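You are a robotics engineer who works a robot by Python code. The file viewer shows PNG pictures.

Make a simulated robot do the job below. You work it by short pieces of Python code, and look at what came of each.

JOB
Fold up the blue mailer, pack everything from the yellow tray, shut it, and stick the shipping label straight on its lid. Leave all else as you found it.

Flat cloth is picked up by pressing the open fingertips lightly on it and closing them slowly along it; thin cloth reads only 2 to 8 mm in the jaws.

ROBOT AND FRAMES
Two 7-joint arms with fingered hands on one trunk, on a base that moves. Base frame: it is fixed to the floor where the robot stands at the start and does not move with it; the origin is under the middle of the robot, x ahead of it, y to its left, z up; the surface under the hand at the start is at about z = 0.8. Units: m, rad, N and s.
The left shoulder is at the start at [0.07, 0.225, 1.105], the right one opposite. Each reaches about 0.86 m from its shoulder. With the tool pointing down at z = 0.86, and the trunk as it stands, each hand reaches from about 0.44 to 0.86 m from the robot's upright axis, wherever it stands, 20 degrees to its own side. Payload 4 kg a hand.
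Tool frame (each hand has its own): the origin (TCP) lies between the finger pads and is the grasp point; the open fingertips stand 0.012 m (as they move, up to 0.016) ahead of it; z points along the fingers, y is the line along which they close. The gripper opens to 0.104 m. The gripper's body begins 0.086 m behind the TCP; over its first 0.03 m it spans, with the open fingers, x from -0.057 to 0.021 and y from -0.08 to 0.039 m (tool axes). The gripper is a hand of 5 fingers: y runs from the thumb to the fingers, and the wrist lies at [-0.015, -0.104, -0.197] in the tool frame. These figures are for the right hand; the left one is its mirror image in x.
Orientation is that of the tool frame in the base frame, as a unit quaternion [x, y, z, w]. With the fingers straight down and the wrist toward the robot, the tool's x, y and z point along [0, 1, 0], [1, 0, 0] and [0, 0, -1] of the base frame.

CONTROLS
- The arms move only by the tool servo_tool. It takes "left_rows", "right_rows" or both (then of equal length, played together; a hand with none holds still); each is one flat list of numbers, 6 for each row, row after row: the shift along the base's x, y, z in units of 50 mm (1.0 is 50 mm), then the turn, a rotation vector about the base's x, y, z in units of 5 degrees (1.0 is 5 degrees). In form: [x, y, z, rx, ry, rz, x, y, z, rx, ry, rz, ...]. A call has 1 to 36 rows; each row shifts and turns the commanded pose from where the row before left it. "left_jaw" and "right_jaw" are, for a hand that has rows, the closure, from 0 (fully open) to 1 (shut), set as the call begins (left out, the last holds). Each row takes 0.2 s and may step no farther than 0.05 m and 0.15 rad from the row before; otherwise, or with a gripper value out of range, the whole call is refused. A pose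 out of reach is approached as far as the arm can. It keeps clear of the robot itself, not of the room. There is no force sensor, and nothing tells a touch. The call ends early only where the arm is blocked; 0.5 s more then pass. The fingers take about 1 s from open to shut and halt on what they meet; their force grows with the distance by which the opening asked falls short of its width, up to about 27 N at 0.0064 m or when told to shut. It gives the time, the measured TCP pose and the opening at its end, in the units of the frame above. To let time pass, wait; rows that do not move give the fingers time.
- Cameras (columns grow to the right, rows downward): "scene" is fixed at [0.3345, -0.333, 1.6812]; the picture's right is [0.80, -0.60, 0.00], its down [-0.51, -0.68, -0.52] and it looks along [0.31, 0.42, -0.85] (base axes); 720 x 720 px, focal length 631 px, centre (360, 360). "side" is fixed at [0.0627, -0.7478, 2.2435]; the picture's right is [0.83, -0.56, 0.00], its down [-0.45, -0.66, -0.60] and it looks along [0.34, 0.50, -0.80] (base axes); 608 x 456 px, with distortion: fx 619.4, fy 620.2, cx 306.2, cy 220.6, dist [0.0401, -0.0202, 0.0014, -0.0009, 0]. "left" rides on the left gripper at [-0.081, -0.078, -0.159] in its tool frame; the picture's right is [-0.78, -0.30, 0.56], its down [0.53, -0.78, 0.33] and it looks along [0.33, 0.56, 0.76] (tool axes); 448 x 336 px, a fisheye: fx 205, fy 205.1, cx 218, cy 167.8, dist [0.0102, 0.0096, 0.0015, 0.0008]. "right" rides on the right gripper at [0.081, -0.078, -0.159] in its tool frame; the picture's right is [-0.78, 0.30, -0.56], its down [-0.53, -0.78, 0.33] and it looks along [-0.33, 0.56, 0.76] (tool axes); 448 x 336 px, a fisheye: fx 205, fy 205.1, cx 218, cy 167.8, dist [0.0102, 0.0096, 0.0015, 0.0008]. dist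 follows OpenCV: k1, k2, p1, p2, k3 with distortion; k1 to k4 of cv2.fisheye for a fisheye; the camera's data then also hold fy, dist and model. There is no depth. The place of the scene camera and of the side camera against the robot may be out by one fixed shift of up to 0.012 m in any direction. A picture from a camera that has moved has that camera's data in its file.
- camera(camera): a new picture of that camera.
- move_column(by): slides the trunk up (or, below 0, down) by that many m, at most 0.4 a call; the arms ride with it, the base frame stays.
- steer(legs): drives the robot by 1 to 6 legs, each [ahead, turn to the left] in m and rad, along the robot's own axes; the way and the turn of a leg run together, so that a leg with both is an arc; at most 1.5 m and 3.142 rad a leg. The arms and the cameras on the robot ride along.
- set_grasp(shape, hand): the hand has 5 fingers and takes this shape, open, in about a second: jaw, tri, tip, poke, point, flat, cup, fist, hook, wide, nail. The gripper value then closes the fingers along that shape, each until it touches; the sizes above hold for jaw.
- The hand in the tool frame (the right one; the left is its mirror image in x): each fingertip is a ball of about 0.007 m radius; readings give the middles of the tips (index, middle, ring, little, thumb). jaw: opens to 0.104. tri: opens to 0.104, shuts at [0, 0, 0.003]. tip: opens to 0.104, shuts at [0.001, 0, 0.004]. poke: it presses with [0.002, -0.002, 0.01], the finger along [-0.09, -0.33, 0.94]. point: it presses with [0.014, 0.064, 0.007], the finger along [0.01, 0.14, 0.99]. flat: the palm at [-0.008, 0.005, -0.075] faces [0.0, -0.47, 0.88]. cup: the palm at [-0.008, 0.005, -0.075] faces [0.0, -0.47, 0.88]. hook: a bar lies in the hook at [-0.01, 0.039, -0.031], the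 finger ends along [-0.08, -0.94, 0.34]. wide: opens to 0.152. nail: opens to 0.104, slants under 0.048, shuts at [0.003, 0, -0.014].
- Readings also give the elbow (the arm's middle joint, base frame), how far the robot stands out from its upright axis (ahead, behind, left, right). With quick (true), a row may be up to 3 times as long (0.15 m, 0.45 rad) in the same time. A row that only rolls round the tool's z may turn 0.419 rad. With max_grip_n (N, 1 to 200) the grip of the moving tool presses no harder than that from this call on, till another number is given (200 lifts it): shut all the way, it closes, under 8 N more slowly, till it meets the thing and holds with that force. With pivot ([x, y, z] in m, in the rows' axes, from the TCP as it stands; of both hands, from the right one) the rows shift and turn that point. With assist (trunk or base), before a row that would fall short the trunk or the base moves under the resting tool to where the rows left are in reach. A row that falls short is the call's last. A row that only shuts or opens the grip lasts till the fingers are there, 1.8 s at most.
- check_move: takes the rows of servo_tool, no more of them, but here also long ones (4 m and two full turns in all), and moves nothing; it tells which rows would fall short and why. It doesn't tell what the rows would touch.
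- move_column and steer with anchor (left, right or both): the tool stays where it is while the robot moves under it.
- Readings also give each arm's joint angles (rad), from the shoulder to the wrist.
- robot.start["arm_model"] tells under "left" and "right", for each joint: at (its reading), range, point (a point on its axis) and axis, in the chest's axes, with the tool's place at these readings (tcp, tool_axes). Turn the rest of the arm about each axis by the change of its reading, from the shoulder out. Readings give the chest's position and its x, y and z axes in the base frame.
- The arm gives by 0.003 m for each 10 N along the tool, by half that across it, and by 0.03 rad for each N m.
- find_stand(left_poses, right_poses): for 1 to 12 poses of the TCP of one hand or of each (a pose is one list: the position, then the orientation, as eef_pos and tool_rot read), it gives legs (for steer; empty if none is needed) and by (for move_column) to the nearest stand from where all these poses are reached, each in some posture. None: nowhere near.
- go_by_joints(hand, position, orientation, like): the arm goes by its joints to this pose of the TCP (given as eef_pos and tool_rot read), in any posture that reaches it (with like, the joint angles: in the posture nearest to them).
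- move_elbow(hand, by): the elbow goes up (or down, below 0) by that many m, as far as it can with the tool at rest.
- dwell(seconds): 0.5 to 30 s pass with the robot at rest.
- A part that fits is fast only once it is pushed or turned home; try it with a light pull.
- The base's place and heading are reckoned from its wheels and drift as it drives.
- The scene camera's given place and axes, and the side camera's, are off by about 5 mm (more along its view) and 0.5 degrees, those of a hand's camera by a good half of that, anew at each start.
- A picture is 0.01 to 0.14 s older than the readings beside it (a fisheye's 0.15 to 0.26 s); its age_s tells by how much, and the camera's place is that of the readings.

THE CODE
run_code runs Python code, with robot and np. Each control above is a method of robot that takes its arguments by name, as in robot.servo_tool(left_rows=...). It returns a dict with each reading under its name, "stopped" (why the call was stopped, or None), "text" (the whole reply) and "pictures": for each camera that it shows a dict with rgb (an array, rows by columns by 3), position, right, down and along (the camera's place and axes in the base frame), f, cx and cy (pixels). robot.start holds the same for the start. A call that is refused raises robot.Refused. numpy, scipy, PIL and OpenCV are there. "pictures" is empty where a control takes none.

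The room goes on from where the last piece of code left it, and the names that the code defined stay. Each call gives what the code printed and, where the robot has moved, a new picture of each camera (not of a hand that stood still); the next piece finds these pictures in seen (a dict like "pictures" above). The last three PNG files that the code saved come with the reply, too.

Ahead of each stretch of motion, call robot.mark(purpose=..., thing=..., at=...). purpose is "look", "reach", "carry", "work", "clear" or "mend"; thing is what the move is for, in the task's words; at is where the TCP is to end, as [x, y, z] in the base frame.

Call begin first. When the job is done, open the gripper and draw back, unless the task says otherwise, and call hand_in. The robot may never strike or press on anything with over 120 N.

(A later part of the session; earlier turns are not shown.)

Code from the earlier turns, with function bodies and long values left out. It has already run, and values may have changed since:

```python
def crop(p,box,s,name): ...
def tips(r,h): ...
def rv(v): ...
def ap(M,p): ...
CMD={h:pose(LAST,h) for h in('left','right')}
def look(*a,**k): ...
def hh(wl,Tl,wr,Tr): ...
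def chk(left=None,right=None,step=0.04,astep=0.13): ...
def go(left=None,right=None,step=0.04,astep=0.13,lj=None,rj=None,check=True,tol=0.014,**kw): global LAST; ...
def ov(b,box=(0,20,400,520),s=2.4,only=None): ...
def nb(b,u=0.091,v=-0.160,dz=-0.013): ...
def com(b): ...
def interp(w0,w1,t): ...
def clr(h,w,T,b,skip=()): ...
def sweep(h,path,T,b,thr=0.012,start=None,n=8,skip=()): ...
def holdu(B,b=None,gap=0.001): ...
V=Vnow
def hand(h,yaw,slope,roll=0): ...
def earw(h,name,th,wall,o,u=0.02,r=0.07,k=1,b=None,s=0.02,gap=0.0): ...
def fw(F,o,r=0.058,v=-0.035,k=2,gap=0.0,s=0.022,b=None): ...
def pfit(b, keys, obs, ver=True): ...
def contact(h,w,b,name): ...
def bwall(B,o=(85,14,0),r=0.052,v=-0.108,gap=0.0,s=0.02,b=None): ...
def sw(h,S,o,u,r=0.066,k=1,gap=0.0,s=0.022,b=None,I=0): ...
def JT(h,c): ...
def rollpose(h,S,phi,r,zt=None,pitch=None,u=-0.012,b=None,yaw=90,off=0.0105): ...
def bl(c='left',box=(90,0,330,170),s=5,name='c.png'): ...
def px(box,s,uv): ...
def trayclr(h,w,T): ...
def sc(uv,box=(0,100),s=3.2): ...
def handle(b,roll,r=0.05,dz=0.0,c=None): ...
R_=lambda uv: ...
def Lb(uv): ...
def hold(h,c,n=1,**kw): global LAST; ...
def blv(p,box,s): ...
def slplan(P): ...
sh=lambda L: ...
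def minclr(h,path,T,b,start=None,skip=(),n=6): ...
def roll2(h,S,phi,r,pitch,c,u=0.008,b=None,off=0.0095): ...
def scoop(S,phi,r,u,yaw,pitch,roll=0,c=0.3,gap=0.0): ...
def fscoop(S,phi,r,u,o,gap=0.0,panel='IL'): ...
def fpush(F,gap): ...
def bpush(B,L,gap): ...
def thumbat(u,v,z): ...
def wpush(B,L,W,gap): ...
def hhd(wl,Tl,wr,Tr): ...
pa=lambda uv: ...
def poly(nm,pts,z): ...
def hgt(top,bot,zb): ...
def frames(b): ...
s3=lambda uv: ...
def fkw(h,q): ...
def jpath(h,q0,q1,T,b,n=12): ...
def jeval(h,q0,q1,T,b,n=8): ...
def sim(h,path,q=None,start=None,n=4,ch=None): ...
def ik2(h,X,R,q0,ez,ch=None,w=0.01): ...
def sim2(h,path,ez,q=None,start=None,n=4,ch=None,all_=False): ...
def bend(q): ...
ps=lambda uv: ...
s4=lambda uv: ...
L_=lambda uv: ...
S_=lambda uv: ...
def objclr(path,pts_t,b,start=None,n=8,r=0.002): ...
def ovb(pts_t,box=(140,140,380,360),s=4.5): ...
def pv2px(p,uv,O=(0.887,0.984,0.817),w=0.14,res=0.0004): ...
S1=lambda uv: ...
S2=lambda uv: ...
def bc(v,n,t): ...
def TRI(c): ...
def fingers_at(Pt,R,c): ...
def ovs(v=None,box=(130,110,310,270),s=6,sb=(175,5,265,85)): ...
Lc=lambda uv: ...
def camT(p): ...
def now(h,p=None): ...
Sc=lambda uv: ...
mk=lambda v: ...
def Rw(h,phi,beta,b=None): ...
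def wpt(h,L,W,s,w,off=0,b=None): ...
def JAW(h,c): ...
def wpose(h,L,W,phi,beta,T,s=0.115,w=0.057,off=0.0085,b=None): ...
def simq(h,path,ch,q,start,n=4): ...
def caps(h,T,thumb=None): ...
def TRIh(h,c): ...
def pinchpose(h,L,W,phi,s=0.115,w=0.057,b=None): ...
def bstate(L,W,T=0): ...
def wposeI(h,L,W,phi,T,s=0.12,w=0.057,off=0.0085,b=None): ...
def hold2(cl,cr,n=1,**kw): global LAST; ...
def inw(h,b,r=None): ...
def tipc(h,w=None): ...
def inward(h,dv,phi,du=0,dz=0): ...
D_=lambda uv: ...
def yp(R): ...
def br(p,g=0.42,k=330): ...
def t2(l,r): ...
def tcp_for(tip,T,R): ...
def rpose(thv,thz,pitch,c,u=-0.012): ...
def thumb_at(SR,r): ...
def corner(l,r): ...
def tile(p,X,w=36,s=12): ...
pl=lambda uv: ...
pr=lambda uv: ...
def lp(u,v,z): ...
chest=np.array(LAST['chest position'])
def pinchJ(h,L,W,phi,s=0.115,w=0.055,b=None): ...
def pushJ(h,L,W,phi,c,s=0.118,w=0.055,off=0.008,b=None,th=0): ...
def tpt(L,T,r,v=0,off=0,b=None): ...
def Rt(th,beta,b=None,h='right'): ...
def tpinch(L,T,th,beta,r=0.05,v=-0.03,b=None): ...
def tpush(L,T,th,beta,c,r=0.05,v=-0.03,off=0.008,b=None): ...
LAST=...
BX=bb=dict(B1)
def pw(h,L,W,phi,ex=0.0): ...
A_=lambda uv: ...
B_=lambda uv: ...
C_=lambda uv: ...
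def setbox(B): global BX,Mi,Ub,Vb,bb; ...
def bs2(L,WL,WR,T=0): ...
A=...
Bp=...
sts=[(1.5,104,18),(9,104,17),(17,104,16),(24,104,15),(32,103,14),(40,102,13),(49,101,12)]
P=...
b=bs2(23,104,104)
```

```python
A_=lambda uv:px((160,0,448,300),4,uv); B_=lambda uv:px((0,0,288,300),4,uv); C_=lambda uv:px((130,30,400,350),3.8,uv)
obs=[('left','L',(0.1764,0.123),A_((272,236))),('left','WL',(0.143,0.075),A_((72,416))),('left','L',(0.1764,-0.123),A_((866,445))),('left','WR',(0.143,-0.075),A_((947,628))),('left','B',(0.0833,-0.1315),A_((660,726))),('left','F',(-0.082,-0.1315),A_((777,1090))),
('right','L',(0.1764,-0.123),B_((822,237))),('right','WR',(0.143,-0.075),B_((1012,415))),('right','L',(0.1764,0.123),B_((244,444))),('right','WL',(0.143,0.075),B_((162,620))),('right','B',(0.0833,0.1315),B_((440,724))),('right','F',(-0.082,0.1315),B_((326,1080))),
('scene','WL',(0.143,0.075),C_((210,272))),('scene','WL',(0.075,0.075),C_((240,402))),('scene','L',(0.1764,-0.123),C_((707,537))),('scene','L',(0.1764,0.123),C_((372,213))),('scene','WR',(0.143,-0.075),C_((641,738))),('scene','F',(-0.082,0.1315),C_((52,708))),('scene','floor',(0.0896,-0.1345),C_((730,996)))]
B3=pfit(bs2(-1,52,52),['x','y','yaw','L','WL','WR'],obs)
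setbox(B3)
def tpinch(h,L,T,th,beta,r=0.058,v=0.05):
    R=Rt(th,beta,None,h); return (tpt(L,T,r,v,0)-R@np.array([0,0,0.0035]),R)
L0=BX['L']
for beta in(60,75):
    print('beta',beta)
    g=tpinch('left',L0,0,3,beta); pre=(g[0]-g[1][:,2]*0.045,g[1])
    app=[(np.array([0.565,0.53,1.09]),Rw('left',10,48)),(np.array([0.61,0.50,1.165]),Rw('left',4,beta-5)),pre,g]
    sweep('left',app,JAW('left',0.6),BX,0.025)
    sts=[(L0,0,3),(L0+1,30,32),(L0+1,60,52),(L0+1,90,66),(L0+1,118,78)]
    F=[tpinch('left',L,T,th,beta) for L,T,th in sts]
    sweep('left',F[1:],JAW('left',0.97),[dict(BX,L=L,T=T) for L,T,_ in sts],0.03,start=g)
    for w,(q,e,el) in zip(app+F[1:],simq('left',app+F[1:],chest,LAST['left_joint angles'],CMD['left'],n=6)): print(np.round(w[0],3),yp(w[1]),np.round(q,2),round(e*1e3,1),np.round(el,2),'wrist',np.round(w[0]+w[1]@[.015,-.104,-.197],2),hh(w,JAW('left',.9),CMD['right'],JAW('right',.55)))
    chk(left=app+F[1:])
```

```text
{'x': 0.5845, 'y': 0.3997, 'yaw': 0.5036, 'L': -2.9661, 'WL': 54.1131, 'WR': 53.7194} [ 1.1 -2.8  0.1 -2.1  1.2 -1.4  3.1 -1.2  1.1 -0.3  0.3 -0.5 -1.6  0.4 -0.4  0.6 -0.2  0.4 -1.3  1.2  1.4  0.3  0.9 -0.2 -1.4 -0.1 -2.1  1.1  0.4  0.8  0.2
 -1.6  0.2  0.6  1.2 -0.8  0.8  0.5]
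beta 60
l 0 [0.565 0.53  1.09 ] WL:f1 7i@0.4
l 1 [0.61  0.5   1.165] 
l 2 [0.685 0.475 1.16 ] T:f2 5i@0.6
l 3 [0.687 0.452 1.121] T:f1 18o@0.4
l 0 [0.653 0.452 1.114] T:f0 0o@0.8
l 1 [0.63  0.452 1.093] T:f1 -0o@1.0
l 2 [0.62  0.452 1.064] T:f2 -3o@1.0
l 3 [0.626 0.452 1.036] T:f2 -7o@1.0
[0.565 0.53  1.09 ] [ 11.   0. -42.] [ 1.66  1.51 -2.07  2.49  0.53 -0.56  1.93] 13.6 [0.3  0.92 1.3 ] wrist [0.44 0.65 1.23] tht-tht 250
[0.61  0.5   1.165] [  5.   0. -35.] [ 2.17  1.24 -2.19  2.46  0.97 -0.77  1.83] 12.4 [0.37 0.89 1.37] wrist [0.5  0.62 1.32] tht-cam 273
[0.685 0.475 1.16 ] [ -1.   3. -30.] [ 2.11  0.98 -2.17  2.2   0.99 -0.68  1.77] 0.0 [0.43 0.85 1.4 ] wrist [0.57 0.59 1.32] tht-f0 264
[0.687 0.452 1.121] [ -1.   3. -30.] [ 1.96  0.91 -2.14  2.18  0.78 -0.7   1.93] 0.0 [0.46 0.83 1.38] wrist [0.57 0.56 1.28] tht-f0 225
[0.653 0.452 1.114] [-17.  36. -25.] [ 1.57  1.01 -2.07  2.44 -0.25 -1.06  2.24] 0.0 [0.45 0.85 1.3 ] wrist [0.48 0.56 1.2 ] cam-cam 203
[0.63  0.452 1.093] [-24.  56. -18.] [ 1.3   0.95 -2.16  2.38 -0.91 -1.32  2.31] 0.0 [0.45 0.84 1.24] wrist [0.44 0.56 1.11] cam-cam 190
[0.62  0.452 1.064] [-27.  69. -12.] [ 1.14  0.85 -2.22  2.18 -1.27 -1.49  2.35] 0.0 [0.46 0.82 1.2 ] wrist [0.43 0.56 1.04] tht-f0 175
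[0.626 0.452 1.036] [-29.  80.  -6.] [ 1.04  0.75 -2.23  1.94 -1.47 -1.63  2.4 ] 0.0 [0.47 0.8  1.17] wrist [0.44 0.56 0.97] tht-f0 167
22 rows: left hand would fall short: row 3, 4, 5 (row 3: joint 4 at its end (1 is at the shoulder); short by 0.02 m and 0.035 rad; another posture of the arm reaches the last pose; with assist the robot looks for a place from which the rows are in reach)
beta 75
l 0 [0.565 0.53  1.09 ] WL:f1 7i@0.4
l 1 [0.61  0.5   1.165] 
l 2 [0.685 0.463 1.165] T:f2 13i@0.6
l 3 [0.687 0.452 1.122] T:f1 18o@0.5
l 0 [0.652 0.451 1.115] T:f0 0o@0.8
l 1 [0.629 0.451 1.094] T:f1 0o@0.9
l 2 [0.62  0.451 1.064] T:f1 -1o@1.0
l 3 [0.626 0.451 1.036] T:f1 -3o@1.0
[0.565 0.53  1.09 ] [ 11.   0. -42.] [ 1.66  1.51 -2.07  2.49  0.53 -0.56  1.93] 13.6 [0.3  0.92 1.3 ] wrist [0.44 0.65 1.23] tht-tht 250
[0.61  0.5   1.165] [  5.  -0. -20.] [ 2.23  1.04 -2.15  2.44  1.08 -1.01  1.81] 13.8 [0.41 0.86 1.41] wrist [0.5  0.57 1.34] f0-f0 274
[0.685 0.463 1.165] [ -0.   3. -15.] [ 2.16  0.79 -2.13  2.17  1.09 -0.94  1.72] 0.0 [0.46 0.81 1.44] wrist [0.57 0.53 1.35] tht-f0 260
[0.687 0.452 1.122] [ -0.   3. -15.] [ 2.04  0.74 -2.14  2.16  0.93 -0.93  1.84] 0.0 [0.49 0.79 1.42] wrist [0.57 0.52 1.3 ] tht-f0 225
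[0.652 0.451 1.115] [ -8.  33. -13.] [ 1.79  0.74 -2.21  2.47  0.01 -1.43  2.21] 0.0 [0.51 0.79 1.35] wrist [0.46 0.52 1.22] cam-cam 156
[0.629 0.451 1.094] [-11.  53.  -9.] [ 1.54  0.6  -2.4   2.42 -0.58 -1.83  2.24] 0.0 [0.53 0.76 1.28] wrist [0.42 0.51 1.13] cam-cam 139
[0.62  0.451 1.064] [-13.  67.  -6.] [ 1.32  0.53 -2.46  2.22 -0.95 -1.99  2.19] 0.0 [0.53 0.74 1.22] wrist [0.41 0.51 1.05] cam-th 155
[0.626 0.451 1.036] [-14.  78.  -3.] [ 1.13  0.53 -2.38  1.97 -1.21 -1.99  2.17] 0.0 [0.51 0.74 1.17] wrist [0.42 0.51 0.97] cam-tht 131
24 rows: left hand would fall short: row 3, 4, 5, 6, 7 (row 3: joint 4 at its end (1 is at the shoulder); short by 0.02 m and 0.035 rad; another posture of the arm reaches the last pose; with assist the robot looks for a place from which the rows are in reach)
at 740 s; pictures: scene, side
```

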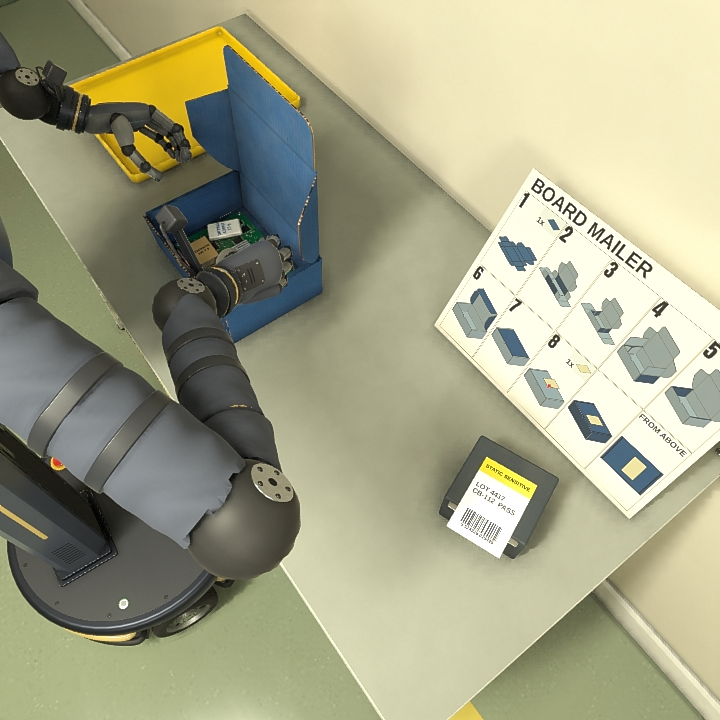

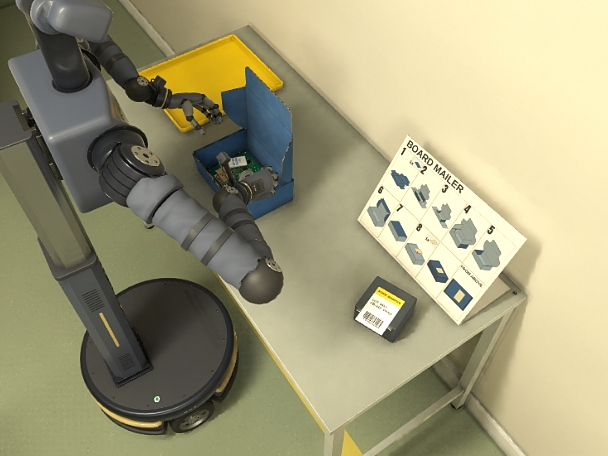

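```python
beta=62
def tpinch(h,L,T,th,beta,r=0.055,v=0.05):
    R=Rt(th,beta,None,h); return (tpt(L,T,r,v,0)-R@np.array([0,0,0.0035]),R)
g=tpinch('left',L0,0,-1,beta); pre=(g[0]-g[1][:,2]*0.05,g[1])
app=[(np.array([0.545,0.56,1.03]),Rw('left',2,40)),(np.array([0.585,0.575,1.115]),Rw('left',-4,44)),(np.array([0.655,0.525,1.175]),Rw('left',-3,54)),pre,g]
sweep('left',app,JAW('left',0.55),BX,0.03)
sts=[(L0,0,-1),(L0+1,15,22),(L0+2,32,36),(L0+3,60,53),(L0+3,90,67),(L0+3,118,79)]
F=[tpinch('left',L,T,th,beta) for L,T,th in sts]
for w,(q,e,el) in zip(app+F[1:],simq('left',app+F[1:],chest,LAST['left_joint angles'],CMD['left'],n=6)): print(np.round(w[0],3),yp(w[1]),np.round(q,2),round(e*1e3,1),np.round(el,2))
chk(left=app); chk(left=app+F[1:],step=0.05,astep=0.149)
```

```text
l 0 [0.545 0.56  1.03 ] WL:f1 8i@0.1
l 1 [0.585 0.575 1.115] WL:f1 25i@0.1
l 2 [0.655 0.525 1.175] T:f1 27i@0.9
l 3 [0.688 0.476 1.163] T:f1 18o@0.5
l 4 [0.687 0.452 1.118] T:f1 22o@0.4
[0.545 0.56  1.03 ] [  3.  -0. -50.] [ 0.99  1.61 -1.72  2.37 -0.28 -0.17  2.5 ] 0.0 [0.26 0.92 1.3 ]
[0.585 0.575 1.115] [ -3.   0. -46.] [ 0.65  1.67 -0.96  2.33  1.6  -0.32  0.83] 0.0 [0.26 0.92 1.33]
[0.655 0.525 1.175] [ -2.   0. -36.] [ 0.97  1.23 -0.83  2.23  1.28 -0.98  1.18] 0.0 [0.37 0.89 1.25]
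[0.688 0.476 1.163] [  1.  -1. -28.] [ 1.11  0.94 -0.95  2.14  1.05 -1.27  1.32] 0.0 [0.45 0.84 1.23]
[0.687 0.452 1.118] [  1.  -1. -28.] [ 1.04  0.88 -1.01  2.14  0.9  -1.22  1.38] 0.0 [0.45 0.83 1.2 ]
[0.668 0.452 1.117] [-11.  25. -26.] [ 0.81  0.96 -1.03  2.38  0.28 -1.08  1.54] 0.0 [0.41 0.85 1.18]
[0.648 0.452 1.11 ] [-17.  39. -22.] [ 0.59  0.98 -1.06  2.45 -0.23 -1.01  1.65] 0.0 [0.37 0.85 1.15]
[0.625 0.452 1.09 ] [-23.  56. -16.] [ 0.31  0.96 -1.1   2.38 -0.95 -0.91  1.88] 0.0 [0.33 0.85 1.12]
[0.617 0.452 1.062] [-26.  69. -11.] [ 0.22  0.91 -1.16  2.18 -1.52 -0.94  2.19] 0.0 [0.31 0.84 1.1 ]
[0.623 0.452 1.036] [-27.  80.  -5.] [ 0.24  0.82 -1.23  1.93 -1.87 -1.08  2.42] 0.0 [0.32 0.82 1.08]
12 rows: every row is in reach
21 rows: every row is in reach
at 740 s; pictures: scene, side
```

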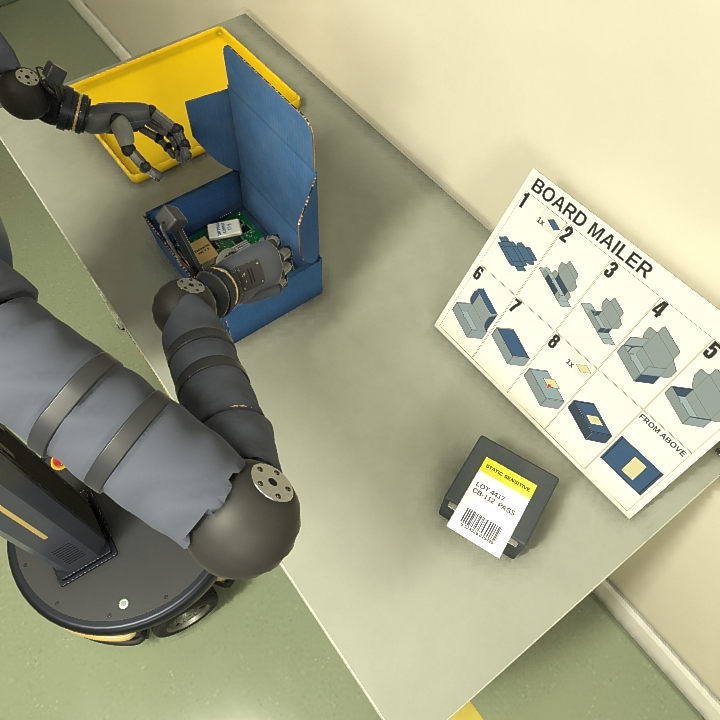

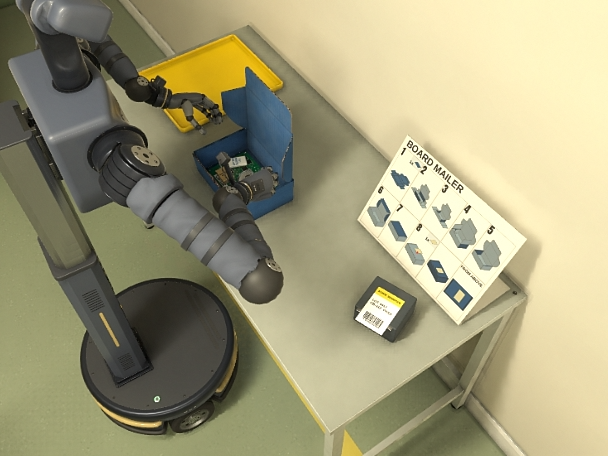

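```python
for cand in [[(np.array([0.55,0.545,1.02]),Rw('left',8,46)),(np.array([0.595,0.55,1.10]),Rw('left',2,52)),(np.array([0.655,0.515,1.172]),Rw('left',-1,58))],
             [(np.array([0.552,0.54,1.025]),Rw('left',6,50)),(np.array([0.60,0.535,1.105]),Rw('left',-2,56)),(np.array([0.655,0.505,1.172]),Rw('left',-2,60))]]:
    app=cand+[pre,g]
    sweep('left',app,JAW('left',0.55),BX,0.03)
    for w,(q,e,el) in zip(app+F[1:],simq('left',app+F[1:],chest,LAST['left_joint angles'],CMD['left'],n=6)): print(np.round(w[0],3),yp(w[1]),np.round(q,2),round(e*1e3,1),np.round(el,2))
    chk(left=app+F[1:],step=0.045,astep=0.149)
```

```text
l 0 [0.55  0.545 1.02 ] WL:f1 8i@0.1
l 1 [0.595 0.55  1.1  ] WL:f2 14i@0.5
l 2 [0.655 0.515 1.172] T:f1 18i@0.9
l 3 [0.688 0.476 1.163] T:f1 16o@0.4
l 4 [0.687 0.452 1.118] T:f1 22o@0.4
[0.55  0.545 1.02 ] [  9.  -0. -44.] [ 1.08  1.52 -1.81  2.46 -0.1  -0.49  2.33] 0.0 [0.29 0.92 1.29]
[0.595 0.55  1.1  ] [  3.  -0. -38.] [ 1.37  1.52 -1.63  2.43  0.9  -0.59  1.52] 0.0 [0.3  0.92 1.3 ]
[0.655 0.515 1.172] [ -0.   0. -32.] [ 1.59  1.25 -1.51  2.26  1.21 -0.89  1.38] 0.0 [0.38 0.89 1.31]
[0.688 0.476 1.163] [  1.  -1. -28.] [ 1.6   1.03 -1.53  2.14  1.13 -1.    1.48] 0.0 [0.44 0.86 1.32]
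[0.687 0.452 1.118] [  1.  -1. -28.] [ 1.51  0.96 -1.57  2.14  0.96 -0.97  1.59] 0.0 [0.46 0.84 1.3 ]
[0.668 0.452 1.117] [-11.  25. -26.] [ 1.29  1.03 -1.57  2.38  0.21 -1.01  1.86] 0.0 [0.44 0.86 1.26]
[0.648 0.452 1.11 ] [-17.  39. -22.] [ 1.09  1.05 -1.61  2.45 -0.31 -1.08  1.97] 0.0 [0.42 0.86 1.22]
[0.625 0.452 1.09 ] [-23.  56. -16.] [ 0.87  1.01 -1.71  2.38 -0.96 -1.17  2.1 ] 0.0 [0.4  0.86 1.18]
[0.617 0.452 1.062] [-26.  69. -11.] [ 0.75  0.94 -1.79  2.18 -1.38 -1.28  2.24] 0.0 [0.4  0.84 1.15]
[0.623 0.452 1.036] [-27.  80.  -5.] [ 0.71  0.84 -1.81  1.93 -1.64 -1.41  2.35] 0.0 [0.4  0.82 1.13]
23 rows: every row is in reach
l 0 [0.552 0.54  1.025] WL:f1 7i@0.4
l 1 [0.6   0.535 1.105] WL:f2 13i@0.4
l 2 [0.655 0.505 1.172] T:f1 13i@0.8
l 3 [0.688 0.476 1.163] T:f1 16o@0.2
l 4 [0.687 0.452 1.118] T:f1 22o@0.4
[0.552 0.54  1.025] [  7.  -0. -40.] [ 1.16  1.5  -1.83  2.48  0.1  -0.56  2.12] 0.0 [0.3  0.92 1.29]
[0.6   0.535 1.105] [ -1.   0. -34.] [ 1.49  1.43 -1.69  2.41  0.97 -0.68  1.44] 0.0 [0.32 0.91 1.3 ]
[0.655 0.505 1.172] [ -1.  -0. -30.] [ 1.67  1.2  -1.58  2.26  1.2  -0.91  1.4 ] 0.0 [0.4  0.89 1.32]
[0.688 0.476 1.163] [  1.  -1. -28.] [ 1.66  1.03 -1.6   2.14  1.14 -0.97  1.49] 0.0 [0.44 0.86 1.33]
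[0.687 0.452 1.118] [  1.  -1. -28.] [ 1.56  0.96 -1.64  2.14  0.96 -0.94  1.61] 0.0 [0.46 0.84 1.31]
[0.668 0.452 1.117] [-11.  25. -26.] [ 1.34  1.03 -1.63  2.38  0.2  -1.01  1.89] 0.0 [0.44 0.86 1.27]
[0.648 0.452 1.11 ] [-17.  39. -22.] [ 1.15  1.04 -1.67  2.45 -0.32 -1.09  2.  ] 0.0 [0.42 0.86 1.23]
[0.625 0.452 1.09 ] [-23.  56. -16.] [ 0.93  1.01 -1.78  2.38 -0.95 -1.2   2.12] 0.0 [0.41 0.85 1.19]
[0.617 0.452 1.062] [-26.  69. -11.] [ 0.81  0.93 -1.85  2.18 -1.37 -1.32  2.25] 0.0 [0.41 0.84 1.16]
[0.623 0.452 1.036] [-27.  80.  -5.] [ 0.76  0.83 -1.87  1.93 -1.61 -1.44  2.35] 0.0 [0.41 0.82 1.13]
23 rows: every row is in reach
at 740 s; pictures: scene, side
```

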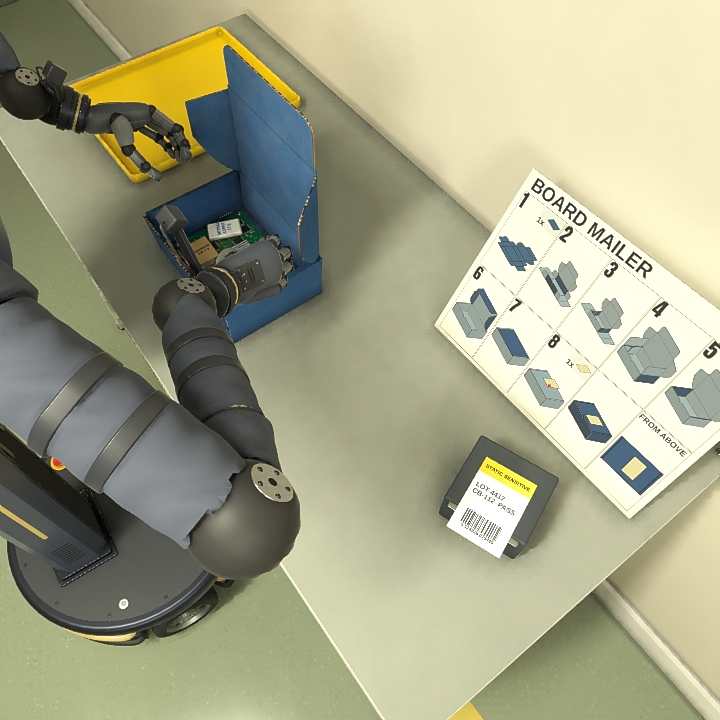

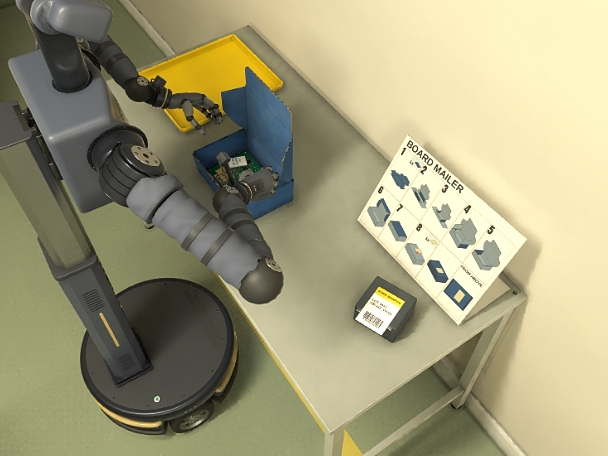

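```python
app=[(np.array([0.548,0.545,1.02]),Rw('left',8,46)),(np.array([0.592,0.552,1.102]),Rw('left',2,52)),(np.array([0.655,0.515,1.175]),Rw('left',-1,58)),(pre[0]+[0.001,0,0.002],pre[1]),g+(0.02,)]
robot.mark(purpose='reach',thing="tuck flap of the mailer's lid",at=[float(x) for x in g[0]])
go(left=app,lj=0.62,step=0.035)
def int_(h,b):
    Mi_=np.linalg.inv(frames(b)['T']); return np.round([ap(Mi_,x) for x in tips(LAST,h)],4)
print(int_('left',BX))
look(BX); ov(BX,(120,0,420,340),3.2)
```

```text
13 rows: every row is in reach
left t 743.6 pos [0.6873 0.4526 1.1163] err mm [-0.1  0.3 -2.1] deg [ 0.   0.4 -0.1] gap 0.0389 q [1.546, 0.96, -1.623, 2.14, 0.96, -0.948, 1.606] el [0.4628, 0.8406, 1.3066]
[[ 0.0565  0.0448 -0.027 ]
 [ 0.0482  0.0591 -0.027 ]
 [ 0.0443  0.0766 -0.0277]
 [ 0.0477  0.096  -0.0299]
 [ 0.0531  0.0509  0.0278]]
at 744 s; pictures: scene, left, side, c.png, a.png, b.png
```

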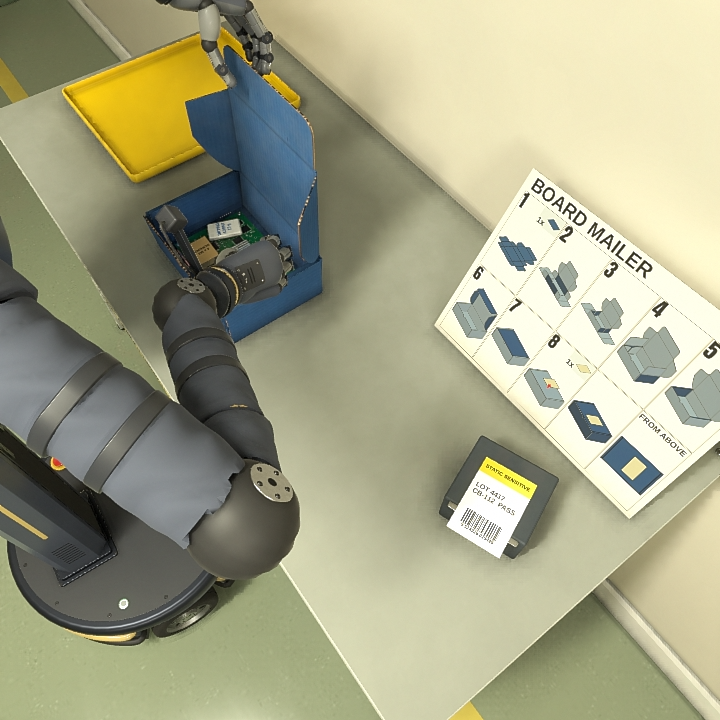

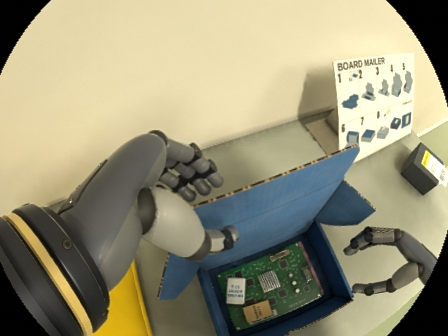

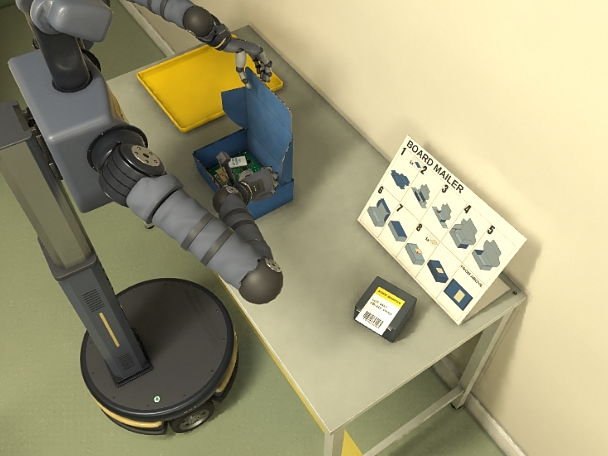

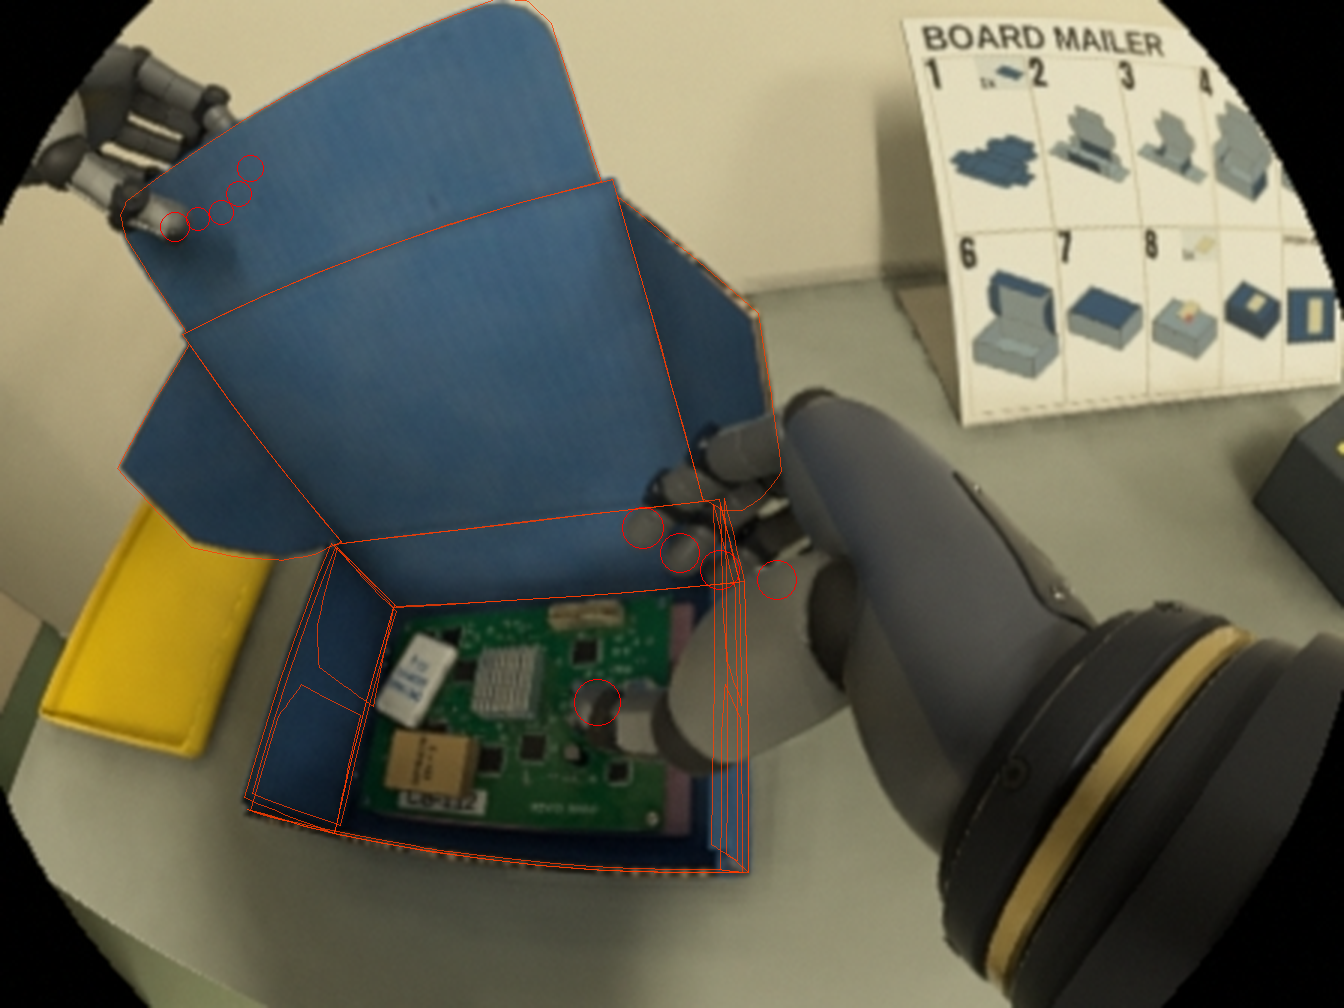

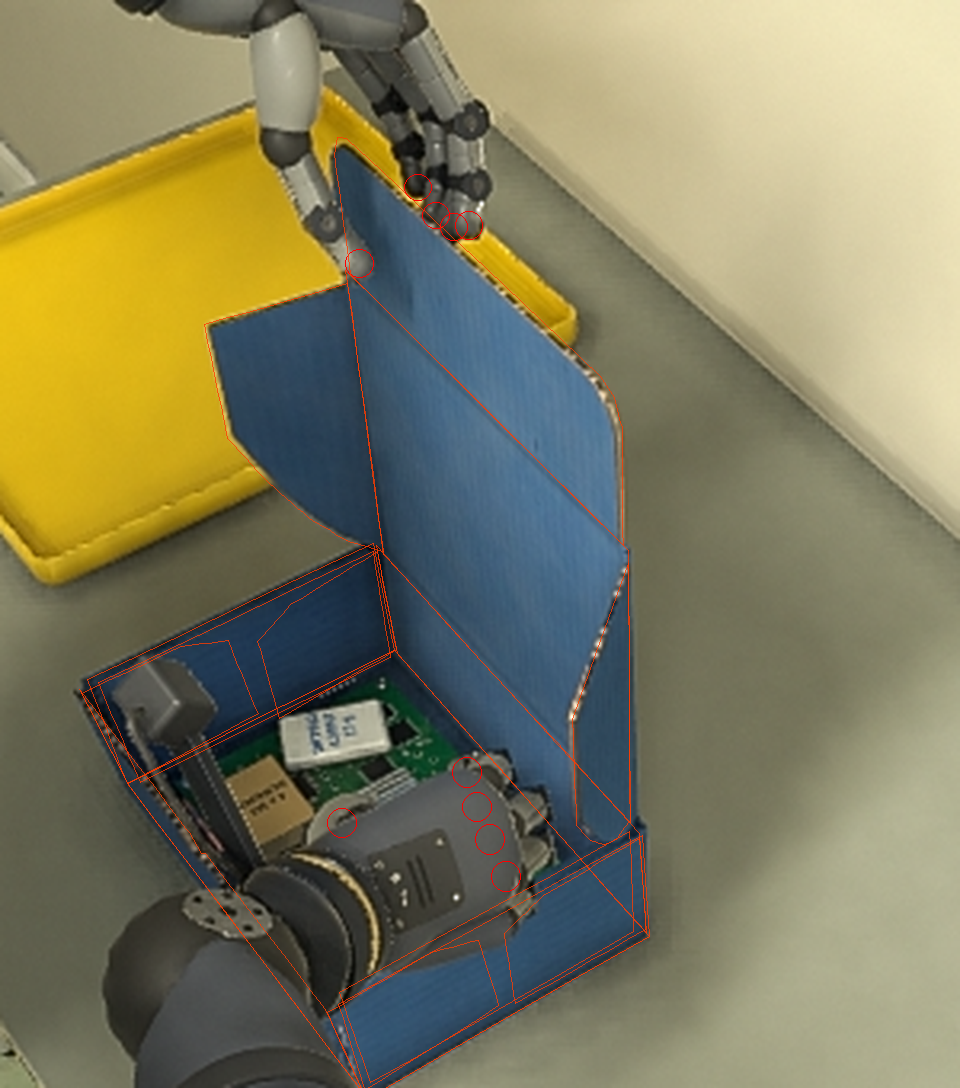

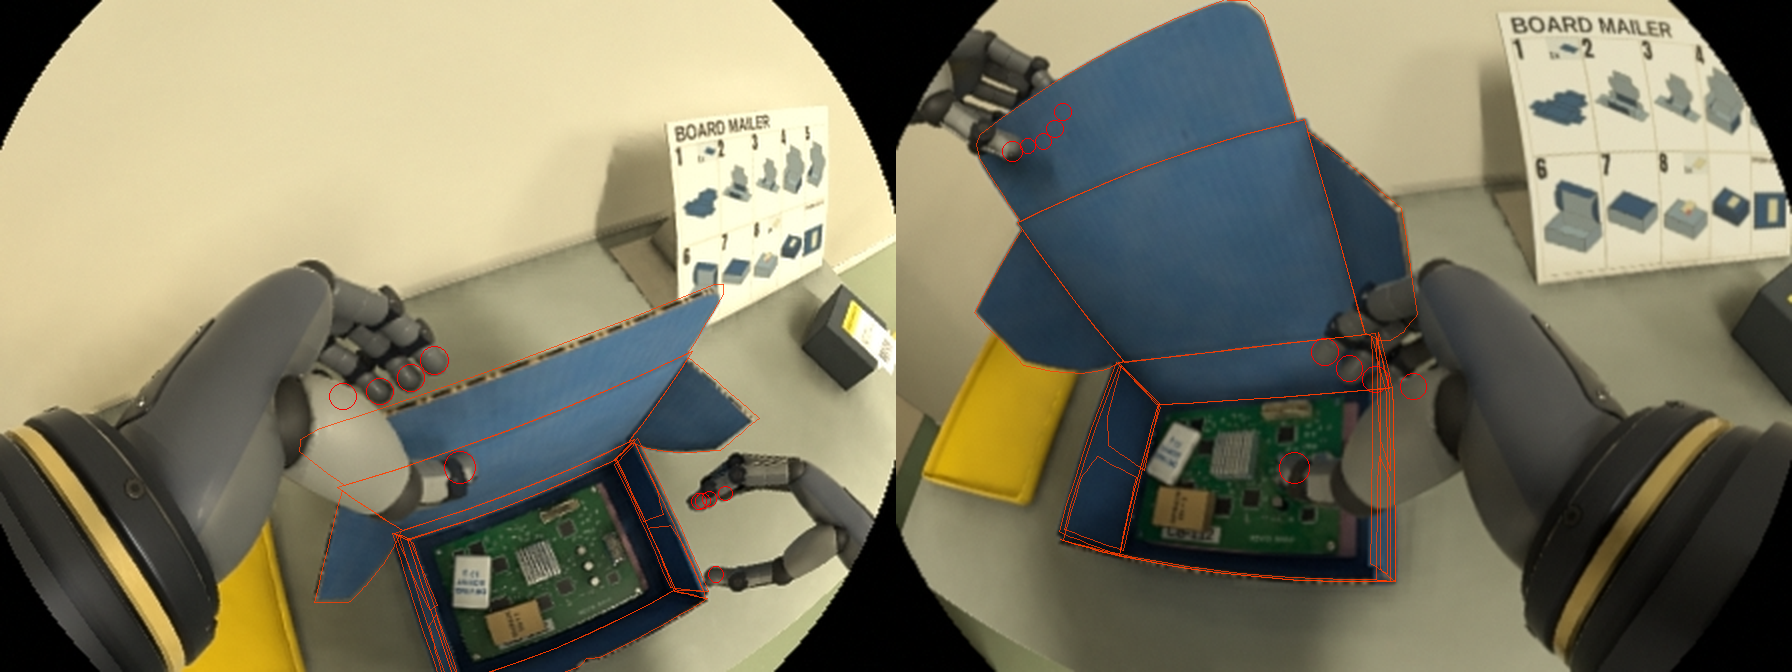

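```python
robot.mark(purpose='work',thing="fold the lid's tuck flap",at=[float(x) for x in F[-1][0]])
hold('left',1.0,1,max_grip_n=16)
def tp(L,T,th,ex=0.0):
    w=tpinch('left',L,T,th,beta,r=0.054); return (w[0]-[0,0,ex],w[1])
go(left=[tp(L0+0.5,8,12,0.0005)+(0.005,),tp(L0+1,20,26,0.001)+(0.006,),tp(L0+2,35,38,0.001)+(0.006,)],astep=0.1)
b=dict(BX,L=L0+2,T=35); print(int_('left',b))
look(b); look(b); ov(b,(120,0,420,340),3.2)
```

```text
t 746.4 None [0.6882, 0.4518, 1.1168] 0.0 [[-0.0063, 0.0058, 0.0033], [0.0116, 0.0042, 0.0027], [0.0268, 0.0035, -0.0003], [0.0429, 0.0031, -0.0117], [0.0004, -0.0068, 0.003]]
10 rows: every row is in reach
left t 748.8 pos [0.6456 0.4488 1.1133] err mm [-0.6 -3.1  6.3] deg [-0.2  0.1  0.1] gap 0.0 q [1.117, 1.038, -1.669, 2.457, -0.38, -1.114, 2.005] el [0.4258, 0.8584, 1.2303]
[[ 0.0612  0.0418 -0.011 ]
 [ 0.0543  0.0575 -0.0069]
 [ 0.0496  0.073  -0.0061]
 [ 0.0522  0.0919 -0.0059]
 [ 0.0598  0.0469  0.0013]]
at 749 s; pictures: scene, left, side, c.png, a.png, b.png
```

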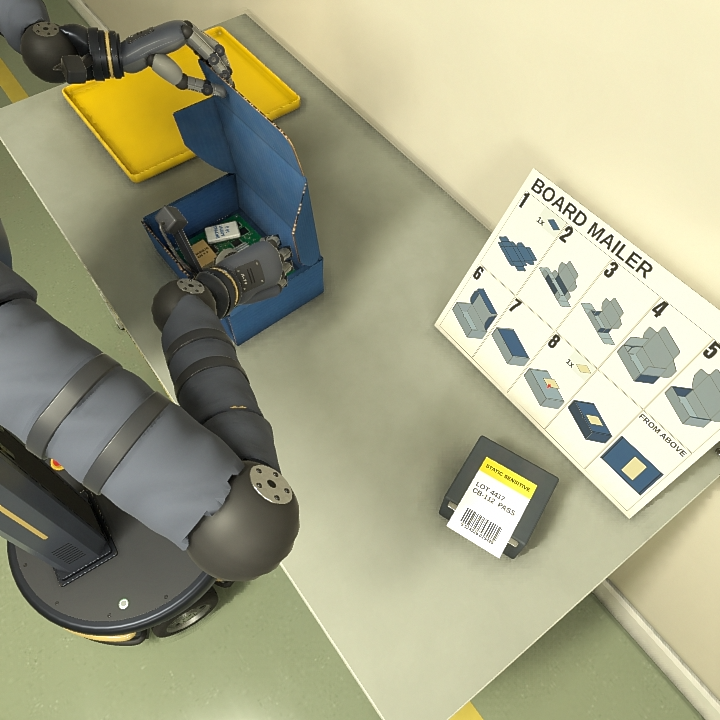

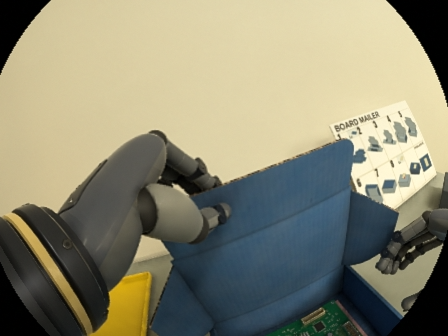

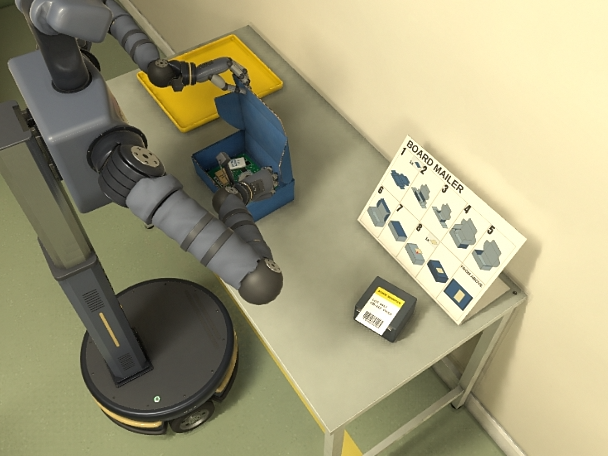

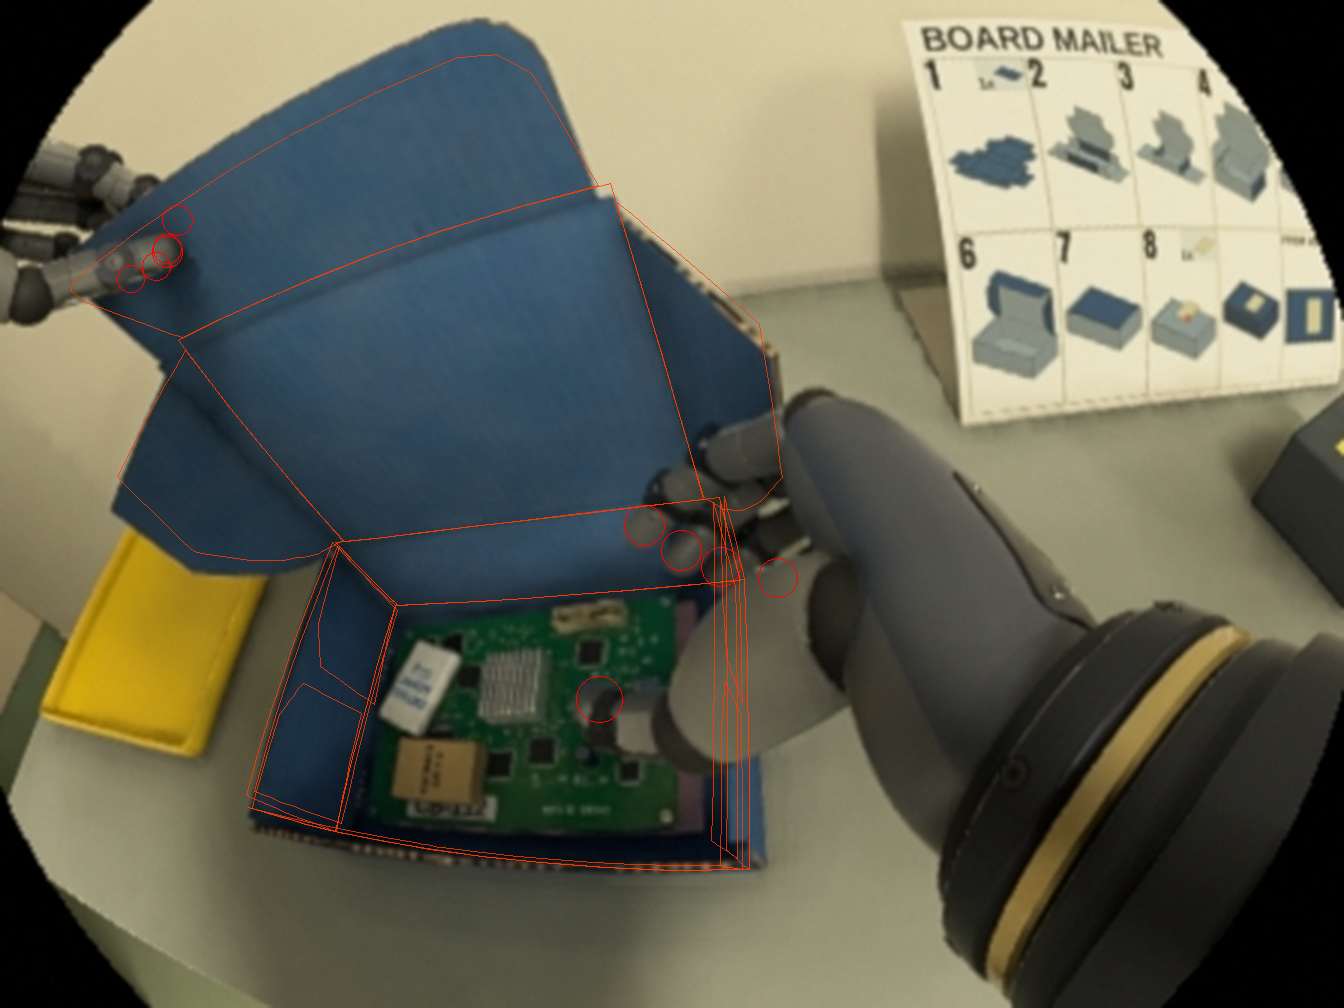

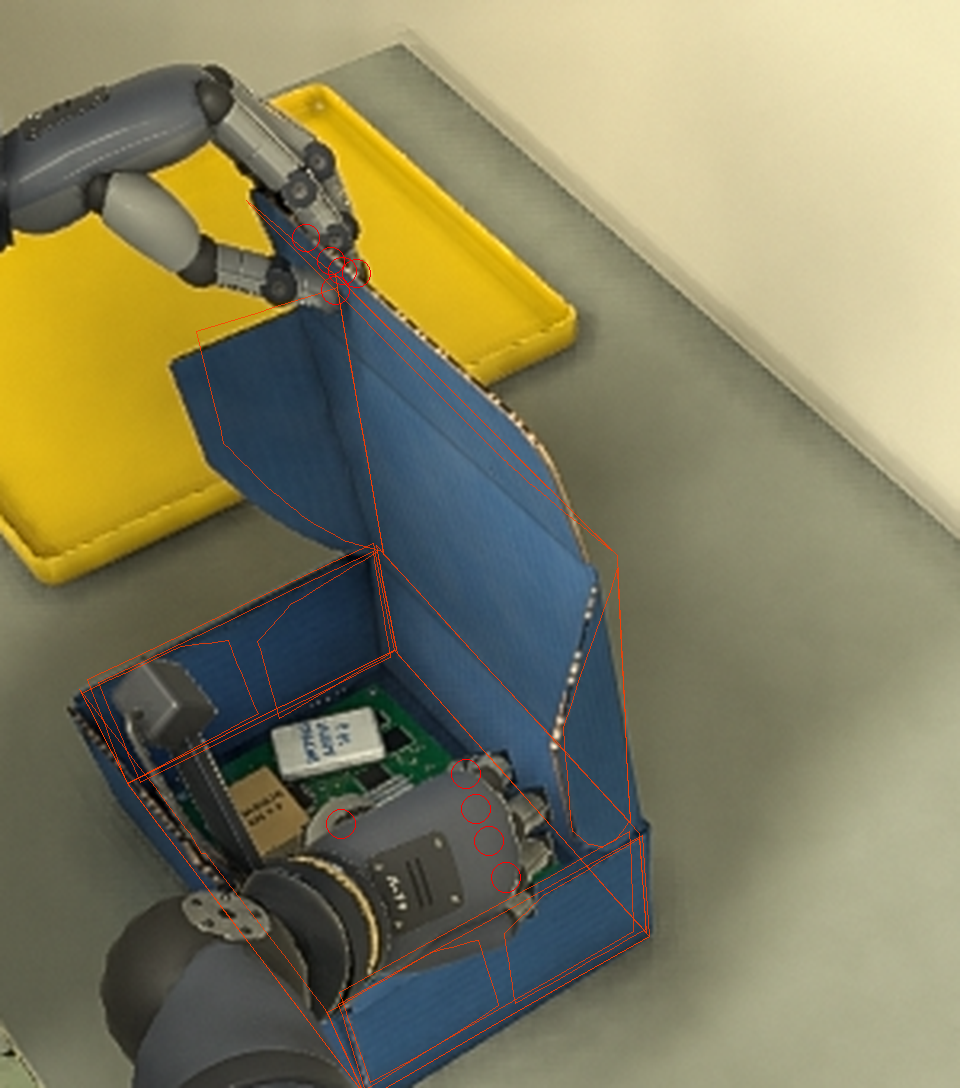

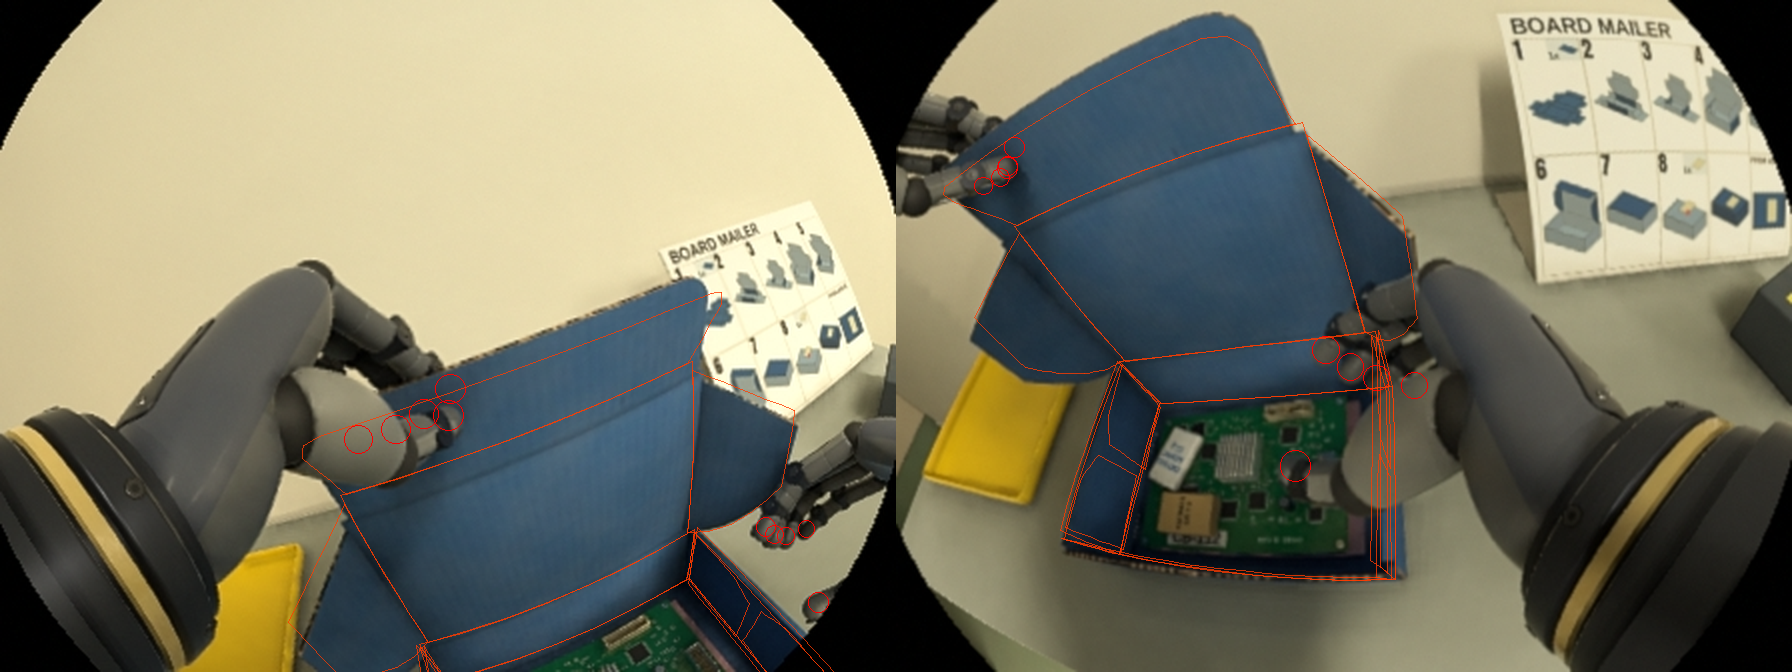

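```python
look()
crop(V['left'],(130,120,448,336),4,'a.png'); crop(V['right'],(0,0,288,300),4,'b.png'); crop(V['scene'],(130,30,400,350),3.8,'c.png')
print(LAST['left_eef_pos'],LAST['chest position'],LAST['right_eef_pos'])
```

```text
[0.6456, 0.4488, 1.1133] [0.1651, 0.3703, 1.3107] [0.5597, 0.2817, 0.9717]
at 749 s; pictures: a.png, b.png, c.png
```

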